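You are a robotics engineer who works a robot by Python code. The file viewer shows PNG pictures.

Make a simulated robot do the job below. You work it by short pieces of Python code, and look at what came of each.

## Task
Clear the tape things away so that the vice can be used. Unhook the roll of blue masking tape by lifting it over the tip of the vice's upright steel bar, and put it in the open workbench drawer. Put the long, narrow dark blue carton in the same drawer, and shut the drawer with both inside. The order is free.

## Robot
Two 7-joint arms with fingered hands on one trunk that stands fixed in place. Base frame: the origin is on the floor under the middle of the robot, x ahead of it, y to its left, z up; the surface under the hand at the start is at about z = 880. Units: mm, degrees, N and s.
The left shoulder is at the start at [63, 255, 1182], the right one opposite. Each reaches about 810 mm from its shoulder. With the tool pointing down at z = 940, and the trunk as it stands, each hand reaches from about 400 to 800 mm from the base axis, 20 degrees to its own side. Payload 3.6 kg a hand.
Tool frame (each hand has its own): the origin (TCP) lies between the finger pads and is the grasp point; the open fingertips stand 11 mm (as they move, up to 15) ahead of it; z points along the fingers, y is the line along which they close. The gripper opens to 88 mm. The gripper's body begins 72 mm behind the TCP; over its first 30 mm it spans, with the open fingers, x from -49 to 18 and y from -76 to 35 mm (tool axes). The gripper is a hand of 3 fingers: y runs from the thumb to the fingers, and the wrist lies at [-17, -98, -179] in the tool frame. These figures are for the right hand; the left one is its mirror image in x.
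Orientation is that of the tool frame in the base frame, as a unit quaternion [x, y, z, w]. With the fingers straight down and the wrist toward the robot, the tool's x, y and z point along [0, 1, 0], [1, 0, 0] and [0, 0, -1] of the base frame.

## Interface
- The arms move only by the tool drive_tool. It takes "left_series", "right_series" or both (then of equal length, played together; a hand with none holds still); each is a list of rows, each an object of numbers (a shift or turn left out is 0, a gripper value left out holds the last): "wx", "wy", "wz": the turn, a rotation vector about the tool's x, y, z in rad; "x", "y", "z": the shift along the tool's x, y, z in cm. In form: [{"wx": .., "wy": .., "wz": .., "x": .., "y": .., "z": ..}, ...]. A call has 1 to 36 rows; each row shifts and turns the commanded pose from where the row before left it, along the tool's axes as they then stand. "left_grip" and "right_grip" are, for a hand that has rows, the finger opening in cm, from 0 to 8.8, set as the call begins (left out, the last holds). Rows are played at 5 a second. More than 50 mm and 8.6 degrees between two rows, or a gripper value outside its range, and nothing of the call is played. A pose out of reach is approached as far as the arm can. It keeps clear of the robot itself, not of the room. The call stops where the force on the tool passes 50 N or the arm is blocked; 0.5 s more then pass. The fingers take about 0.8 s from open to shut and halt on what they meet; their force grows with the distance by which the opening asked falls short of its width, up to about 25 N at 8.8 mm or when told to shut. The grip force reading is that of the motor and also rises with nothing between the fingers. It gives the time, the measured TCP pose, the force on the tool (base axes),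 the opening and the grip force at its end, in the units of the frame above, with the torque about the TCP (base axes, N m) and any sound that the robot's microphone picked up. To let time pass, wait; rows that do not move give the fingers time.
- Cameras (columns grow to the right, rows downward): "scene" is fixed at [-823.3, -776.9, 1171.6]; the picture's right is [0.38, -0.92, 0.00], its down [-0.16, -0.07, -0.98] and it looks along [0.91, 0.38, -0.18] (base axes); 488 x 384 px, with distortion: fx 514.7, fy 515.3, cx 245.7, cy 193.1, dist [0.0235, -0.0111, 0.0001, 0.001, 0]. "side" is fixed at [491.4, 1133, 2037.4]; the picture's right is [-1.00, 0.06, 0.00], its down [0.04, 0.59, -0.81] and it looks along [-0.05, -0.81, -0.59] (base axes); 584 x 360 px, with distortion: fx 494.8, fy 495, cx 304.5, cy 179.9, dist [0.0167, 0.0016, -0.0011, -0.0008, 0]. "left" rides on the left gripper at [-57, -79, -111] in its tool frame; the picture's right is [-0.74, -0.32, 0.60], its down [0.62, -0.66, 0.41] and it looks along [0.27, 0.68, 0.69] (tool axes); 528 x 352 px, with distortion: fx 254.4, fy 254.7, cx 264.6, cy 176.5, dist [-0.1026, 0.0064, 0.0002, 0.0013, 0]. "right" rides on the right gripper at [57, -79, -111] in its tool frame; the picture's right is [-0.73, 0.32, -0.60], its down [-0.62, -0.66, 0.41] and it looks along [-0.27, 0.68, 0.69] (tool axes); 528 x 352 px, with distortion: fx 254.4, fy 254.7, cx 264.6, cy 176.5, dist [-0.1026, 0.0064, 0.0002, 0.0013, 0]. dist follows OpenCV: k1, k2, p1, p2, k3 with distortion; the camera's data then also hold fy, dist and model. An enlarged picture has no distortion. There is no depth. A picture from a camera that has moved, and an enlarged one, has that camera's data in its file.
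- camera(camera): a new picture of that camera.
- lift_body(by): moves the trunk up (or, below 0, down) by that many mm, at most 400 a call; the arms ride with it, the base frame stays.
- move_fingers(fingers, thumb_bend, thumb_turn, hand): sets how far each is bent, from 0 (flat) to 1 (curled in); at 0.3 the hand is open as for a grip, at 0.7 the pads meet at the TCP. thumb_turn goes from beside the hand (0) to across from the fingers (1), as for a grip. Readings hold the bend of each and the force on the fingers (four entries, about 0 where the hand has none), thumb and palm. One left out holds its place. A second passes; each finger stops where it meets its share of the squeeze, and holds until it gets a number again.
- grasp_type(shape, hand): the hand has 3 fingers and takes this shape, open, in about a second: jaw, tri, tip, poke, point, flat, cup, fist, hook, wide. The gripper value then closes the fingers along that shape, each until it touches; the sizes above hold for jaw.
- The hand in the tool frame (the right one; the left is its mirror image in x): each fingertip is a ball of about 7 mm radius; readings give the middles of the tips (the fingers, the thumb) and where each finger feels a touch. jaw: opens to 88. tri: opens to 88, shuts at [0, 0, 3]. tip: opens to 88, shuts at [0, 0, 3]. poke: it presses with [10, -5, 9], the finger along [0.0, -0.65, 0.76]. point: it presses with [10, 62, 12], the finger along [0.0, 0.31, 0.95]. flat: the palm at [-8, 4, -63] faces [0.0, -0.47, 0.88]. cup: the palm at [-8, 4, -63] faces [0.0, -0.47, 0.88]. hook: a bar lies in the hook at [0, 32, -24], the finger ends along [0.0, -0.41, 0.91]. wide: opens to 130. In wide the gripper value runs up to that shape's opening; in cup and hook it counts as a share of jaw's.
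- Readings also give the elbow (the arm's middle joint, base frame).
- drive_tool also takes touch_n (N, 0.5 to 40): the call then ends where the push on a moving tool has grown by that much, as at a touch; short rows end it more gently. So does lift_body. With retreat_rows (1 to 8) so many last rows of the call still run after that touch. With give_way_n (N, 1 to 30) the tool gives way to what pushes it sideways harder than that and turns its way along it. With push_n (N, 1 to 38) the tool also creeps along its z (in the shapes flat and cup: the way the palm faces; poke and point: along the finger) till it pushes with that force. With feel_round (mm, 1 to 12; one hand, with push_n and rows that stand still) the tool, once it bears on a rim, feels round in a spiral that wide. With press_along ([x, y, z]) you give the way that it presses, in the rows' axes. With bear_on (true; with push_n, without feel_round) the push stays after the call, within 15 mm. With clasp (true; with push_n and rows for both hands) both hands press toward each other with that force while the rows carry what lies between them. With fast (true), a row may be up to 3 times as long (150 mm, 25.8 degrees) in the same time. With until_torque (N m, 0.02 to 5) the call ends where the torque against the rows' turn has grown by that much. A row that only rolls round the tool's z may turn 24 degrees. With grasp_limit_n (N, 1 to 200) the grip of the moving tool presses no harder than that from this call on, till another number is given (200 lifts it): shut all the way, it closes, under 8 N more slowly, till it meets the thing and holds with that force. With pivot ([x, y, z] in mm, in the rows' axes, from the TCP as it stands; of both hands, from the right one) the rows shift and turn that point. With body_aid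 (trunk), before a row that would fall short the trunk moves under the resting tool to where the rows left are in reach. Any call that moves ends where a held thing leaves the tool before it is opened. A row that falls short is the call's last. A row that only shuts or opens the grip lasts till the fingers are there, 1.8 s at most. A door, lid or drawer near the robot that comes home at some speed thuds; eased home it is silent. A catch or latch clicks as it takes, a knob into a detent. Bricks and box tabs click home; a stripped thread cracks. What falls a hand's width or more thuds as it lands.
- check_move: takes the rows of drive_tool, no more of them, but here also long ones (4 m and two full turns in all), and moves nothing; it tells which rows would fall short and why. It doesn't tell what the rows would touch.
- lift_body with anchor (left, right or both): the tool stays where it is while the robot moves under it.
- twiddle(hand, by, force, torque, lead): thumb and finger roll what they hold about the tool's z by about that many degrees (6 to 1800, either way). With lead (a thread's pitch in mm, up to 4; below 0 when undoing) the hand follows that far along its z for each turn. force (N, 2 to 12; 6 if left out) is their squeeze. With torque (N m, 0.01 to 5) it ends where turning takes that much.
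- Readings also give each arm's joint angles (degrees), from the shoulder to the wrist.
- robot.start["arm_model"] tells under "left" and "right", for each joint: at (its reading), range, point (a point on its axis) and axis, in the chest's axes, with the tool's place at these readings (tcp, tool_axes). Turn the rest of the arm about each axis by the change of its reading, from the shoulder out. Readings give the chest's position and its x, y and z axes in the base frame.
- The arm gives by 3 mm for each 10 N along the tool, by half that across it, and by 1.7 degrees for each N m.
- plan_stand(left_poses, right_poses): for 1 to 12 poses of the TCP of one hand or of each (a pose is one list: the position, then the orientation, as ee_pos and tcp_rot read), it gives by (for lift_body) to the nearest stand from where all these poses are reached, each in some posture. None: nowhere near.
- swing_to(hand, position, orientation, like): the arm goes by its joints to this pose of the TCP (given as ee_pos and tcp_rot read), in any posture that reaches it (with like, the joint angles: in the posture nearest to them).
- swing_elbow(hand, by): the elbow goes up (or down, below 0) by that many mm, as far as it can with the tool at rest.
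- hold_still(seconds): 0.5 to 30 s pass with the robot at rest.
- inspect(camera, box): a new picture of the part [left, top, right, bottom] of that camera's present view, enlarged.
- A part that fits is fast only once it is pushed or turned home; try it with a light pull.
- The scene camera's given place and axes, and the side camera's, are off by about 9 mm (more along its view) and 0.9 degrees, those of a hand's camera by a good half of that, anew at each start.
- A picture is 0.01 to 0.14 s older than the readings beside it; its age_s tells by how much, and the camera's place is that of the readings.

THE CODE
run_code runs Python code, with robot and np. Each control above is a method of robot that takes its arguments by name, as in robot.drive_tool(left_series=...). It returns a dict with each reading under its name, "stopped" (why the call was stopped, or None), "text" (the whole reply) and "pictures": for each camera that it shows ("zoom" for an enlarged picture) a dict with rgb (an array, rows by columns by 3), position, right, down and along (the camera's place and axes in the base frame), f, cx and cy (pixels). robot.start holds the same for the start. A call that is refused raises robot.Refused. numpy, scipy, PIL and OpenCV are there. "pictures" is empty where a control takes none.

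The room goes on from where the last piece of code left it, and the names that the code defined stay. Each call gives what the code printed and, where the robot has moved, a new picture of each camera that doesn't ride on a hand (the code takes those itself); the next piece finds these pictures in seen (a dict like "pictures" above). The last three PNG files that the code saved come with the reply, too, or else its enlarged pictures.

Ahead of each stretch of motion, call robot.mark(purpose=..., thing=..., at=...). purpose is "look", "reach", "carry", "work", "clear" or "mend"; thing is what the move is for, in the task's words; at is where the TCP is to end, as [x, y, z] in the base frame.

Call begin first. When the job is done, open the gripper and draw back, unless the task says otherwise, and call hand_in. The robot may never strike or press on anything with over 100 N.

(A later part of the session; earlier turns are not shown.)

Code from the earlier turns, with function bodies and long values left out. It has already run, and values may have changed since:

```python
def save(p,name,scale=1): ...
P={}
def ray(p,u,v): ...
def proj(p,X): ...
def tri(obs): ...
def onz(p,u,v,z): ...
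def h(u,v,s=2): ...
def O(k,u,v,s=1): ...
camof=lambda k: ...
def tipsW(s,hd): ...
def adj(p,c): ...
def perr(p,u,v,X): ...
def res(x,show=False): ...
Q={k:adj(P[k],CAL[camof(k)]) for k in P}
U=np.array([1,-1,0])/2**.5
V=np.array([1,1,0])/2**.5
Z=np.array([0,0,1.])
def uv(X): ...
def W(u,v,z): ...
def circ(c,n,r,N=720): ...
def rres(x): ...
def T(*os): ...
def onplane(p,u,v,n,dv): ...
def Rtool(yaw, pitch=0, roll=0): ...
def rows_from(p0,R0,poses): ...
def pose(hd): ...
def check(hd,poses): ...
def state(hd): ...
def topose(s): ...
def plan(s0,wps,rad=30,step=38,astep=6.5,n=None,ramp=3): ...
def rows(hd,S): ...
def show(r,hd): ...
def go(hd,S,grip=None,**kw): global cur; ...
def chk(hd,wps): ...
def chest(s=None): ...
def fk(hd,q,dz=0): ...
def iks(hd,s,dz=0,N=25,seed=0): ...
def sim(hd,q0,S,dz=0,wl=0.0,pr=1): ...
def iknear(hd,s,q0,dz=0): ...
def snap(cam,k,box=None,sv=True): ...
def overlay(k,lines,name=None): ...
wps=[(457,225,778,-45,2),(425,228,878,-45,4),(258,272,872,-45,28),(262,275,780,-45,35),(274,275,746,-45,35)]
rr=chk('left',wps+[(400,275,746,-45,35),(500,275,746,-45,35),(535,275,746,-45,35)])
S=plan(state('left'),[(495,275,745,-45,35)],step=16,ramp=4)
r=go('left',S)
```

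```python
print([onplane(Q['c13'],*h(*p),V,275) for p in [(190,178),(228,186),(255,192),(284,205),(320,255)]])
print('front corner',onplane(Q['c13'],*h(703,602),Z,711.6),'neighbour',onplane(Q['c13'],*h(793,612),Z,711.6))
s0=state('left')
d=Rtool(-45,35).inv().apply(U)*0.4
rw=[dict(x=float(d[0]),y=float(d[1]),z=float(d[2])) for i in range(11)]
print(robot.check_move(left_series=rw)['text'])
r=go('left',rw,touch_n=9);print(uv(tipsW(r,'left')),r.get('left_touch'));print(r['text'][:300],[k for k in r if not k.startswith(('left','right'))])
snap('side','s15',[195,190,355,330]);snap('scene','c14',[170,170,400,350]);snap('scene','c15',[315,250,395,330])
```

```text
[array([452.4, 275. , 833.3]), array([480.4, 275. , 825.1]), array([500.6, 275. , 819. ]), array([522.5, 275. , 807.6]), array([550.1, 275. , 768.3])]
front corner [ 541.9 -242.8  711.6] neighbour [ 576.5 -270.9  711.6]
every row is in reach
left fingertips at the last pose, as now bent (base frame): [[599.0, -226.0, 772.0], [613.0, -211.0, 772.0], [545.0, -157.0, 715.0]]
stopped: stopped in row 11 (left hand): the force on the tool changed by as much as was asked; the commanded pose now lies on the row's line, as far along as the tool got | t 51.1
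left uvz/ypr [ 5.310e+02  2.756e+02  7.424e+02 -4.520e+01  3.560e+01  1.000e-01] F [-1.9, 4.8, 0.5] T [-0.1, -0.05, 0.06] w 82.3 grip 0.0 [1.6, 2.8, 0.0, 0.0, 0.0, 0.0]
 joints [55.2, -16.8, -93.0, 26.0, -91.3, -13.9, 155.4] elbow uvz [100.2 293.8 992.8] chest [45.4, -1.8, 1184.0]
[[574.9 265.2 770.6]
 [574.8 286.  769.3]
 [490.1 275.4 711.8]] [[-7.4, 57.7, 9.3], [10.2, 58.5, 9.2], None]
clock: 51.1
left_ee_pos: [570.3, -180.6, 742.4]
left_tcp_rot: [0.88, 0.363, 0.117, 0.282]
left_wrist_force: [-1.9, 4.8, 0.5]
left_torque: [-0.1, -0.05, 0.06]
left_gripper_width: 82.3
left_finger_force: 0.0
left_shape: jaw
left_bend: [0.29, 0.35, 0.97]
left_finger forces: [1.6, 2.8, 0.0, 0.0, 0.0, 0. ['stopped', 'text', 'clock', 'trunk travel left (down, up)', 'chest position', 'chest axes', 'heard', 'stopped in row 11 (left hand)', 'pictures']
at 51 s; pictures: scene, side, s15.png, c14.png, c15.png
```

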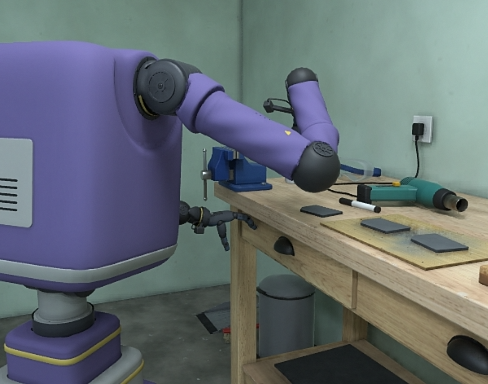

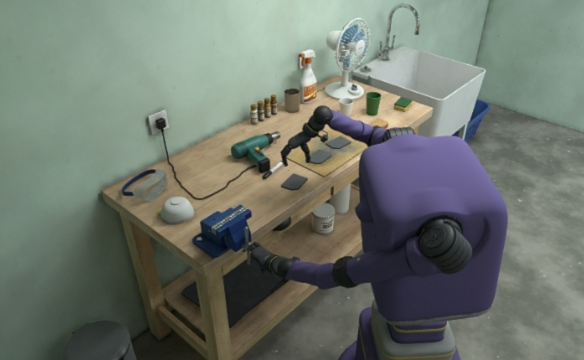

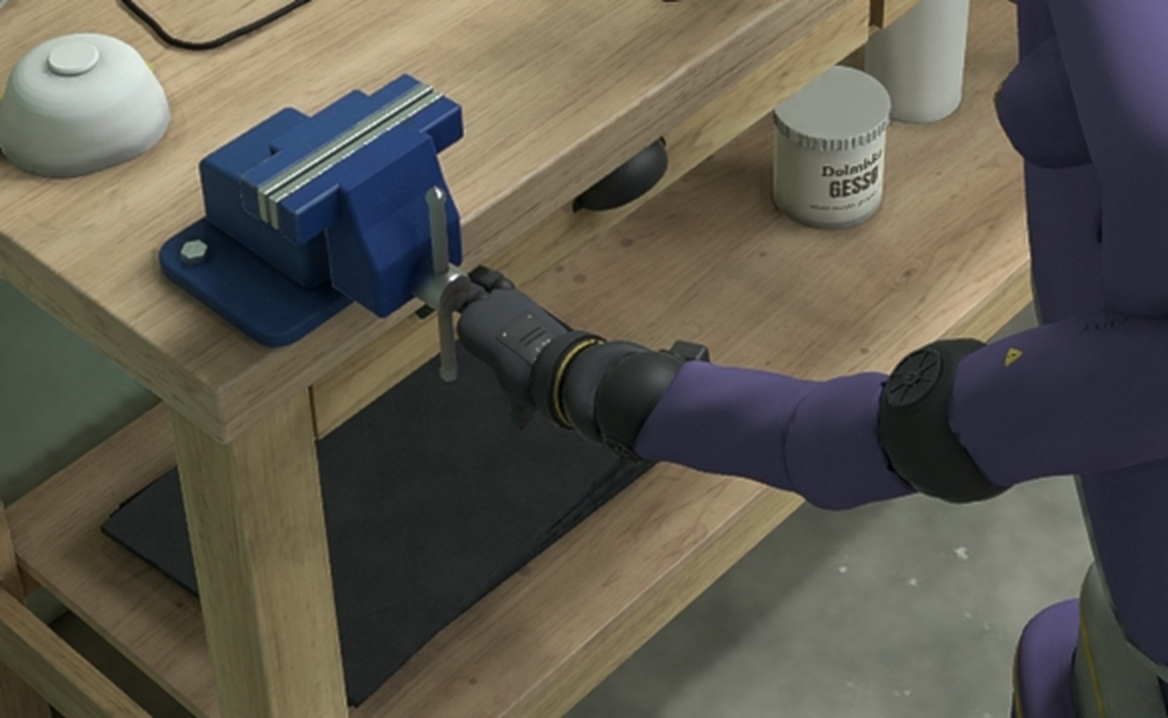

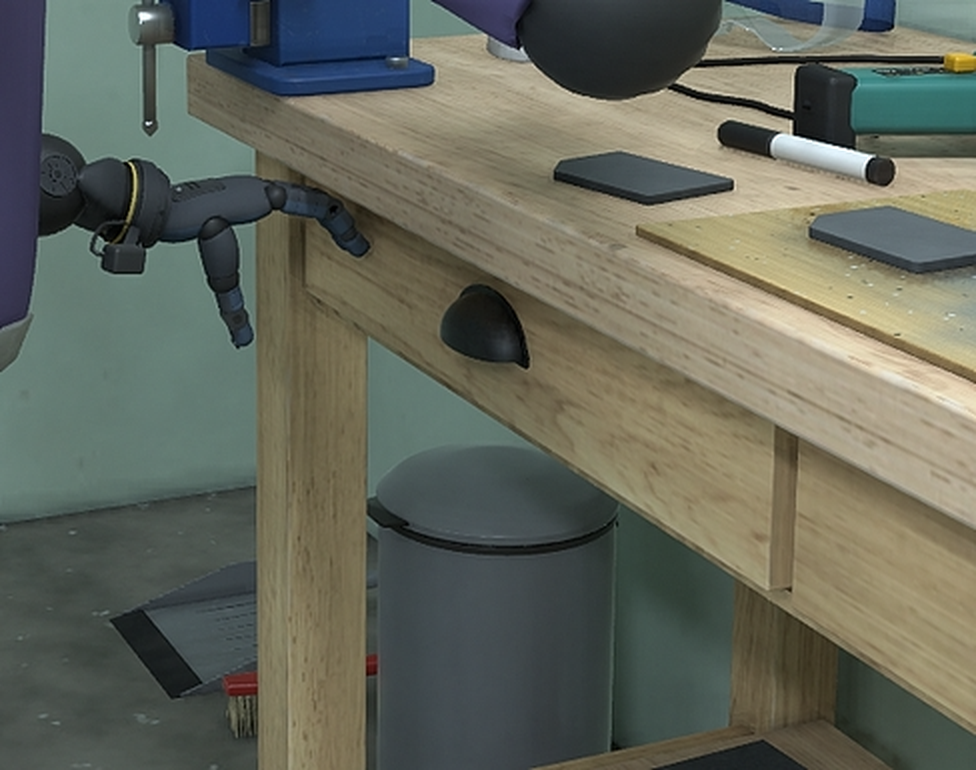

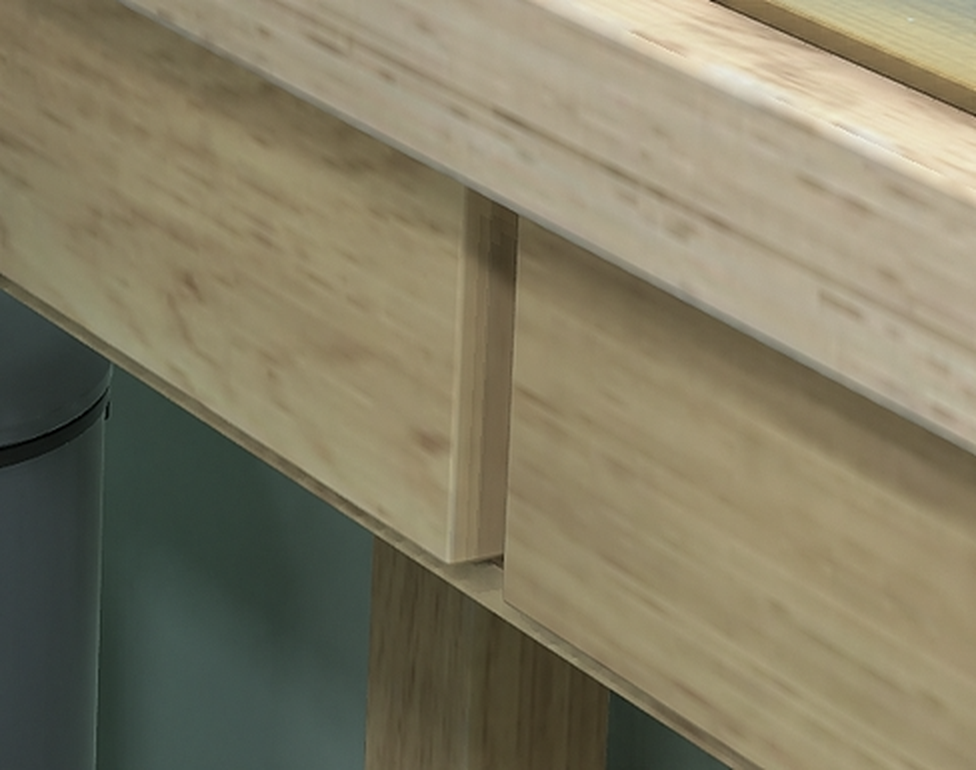

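```python
print('heard:',r['heard'])
print('front',onplane(Q['c15'],*h(449,562),Z,711.6),'neighbour',onplane(Q['c15'],*h(504,601),Z,711.6))
robot.mark(purpose='clear',thing='workbench drawer',at=W(345,275,785).round(1).tolist())
S=plan(state('left'),[(440,275,744,-45,35),(345,275,785,-45,30)],rad=40,step=26)
rr=robot.check_move(left_series=rows('left',S));print(rr['text'])
if 'every row' in rr['text']:
    r=go('left',S,grip=8.8);print(r.get('heard'))
snap('scene','c16',[315,250,395,330]);snap('side','s16',[100,60,440,330]);snap('scene','c17',[170,110,488,384])
print('diff of drawer edge picture',np.abs(P['c16']['rgb'].astype(float)-P['c15']['rgb']).mean())
```

```text
heard: click
front [ 580.5 -243.3  711.6] neighbour [ 579.4 -266.1  711.6]
every row is in reach
left fingertips at the last pose, as now bent (base frame): [[463.0, -91.0, 812.0], [477.0, -77.0, 812.0], [406.0, -19.0, 763.0]]
stopped: None | t 54.0
left uvz/ypr [ 3.459e+02  2.738e+02  7.885e+02 -4.480e+01  2.960e+01  2.000e-01] F [0.5, 0.1, -0.1] T [-0.01, -0.01, 0.01] w 82.1 grip 0.0 [0.1, 0.1, 0.0, 0.0, 0.0, 0.0]
 joints [58.2, 23.9, -101.3, 102.2, -23.8, -41.4, 87.3] elbow uvz [-43.8 459.5 997.2] chest [45.4, -1.4, 1184.2]
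None
diff of drawer edge picture 0.886282023986942
at 54 s; pictures: scene, side, c16.png, s16.png, c17.png
```

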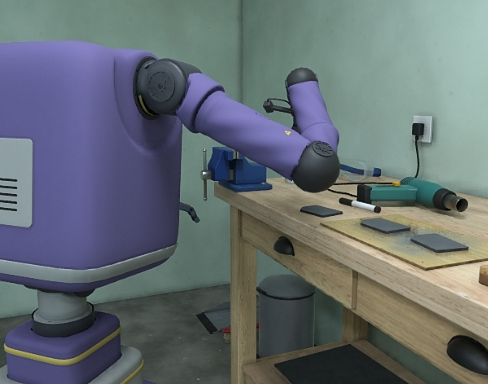

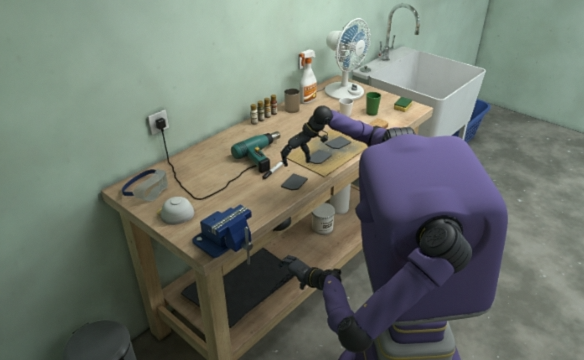

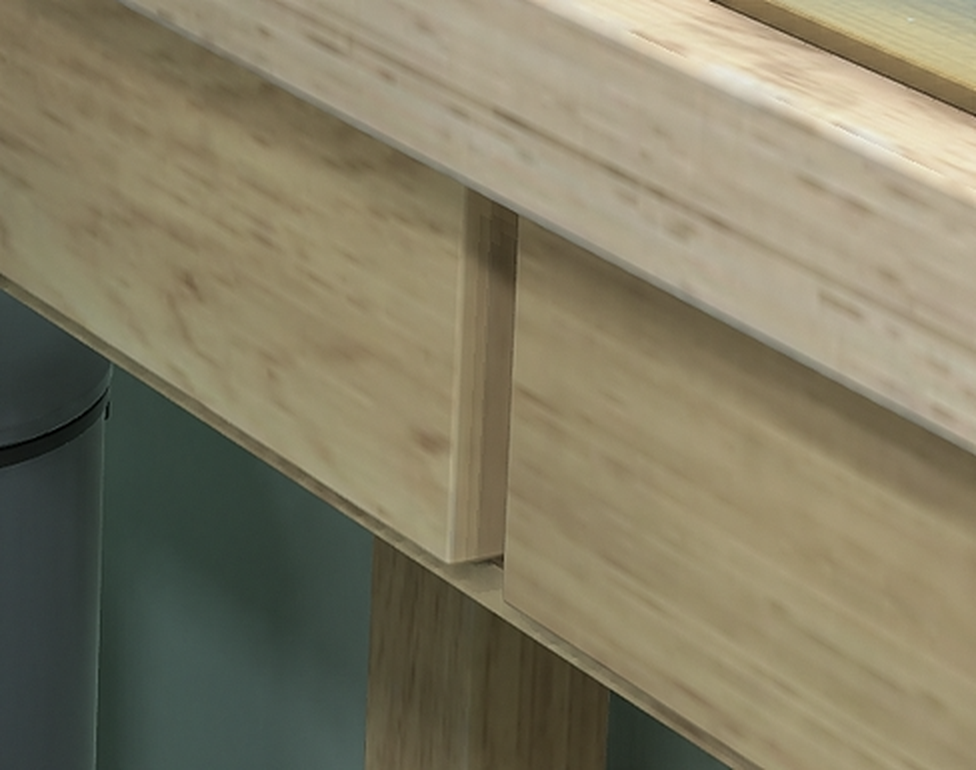

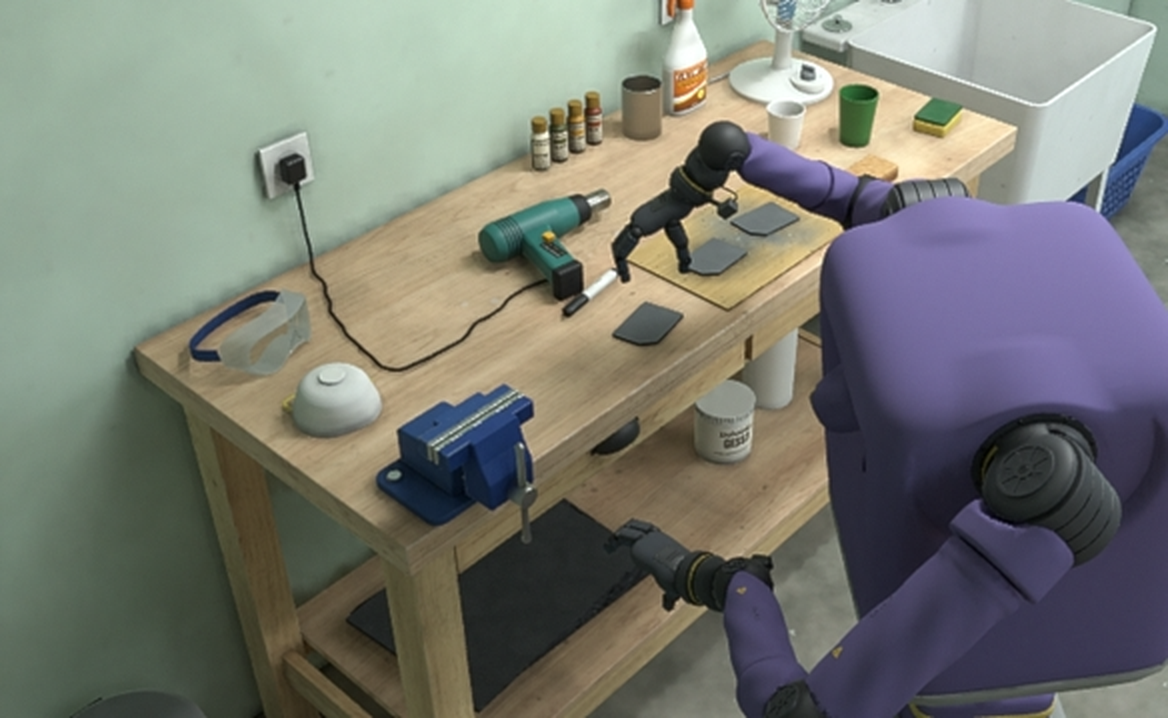

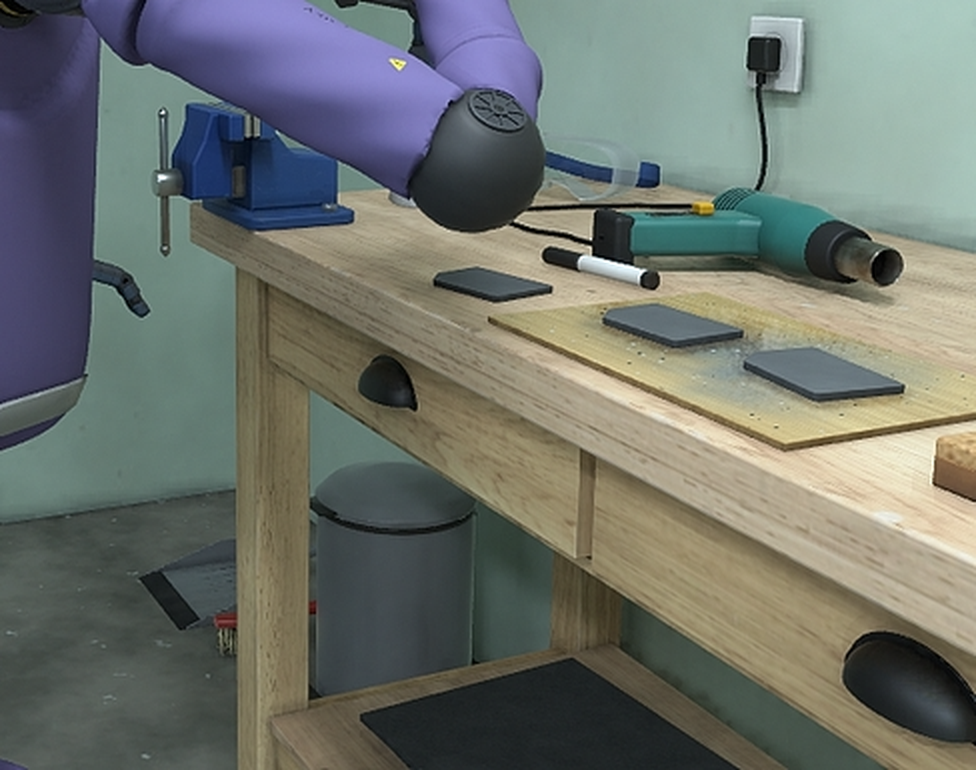

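Request:
hand_in()

```text
Handed in.
```

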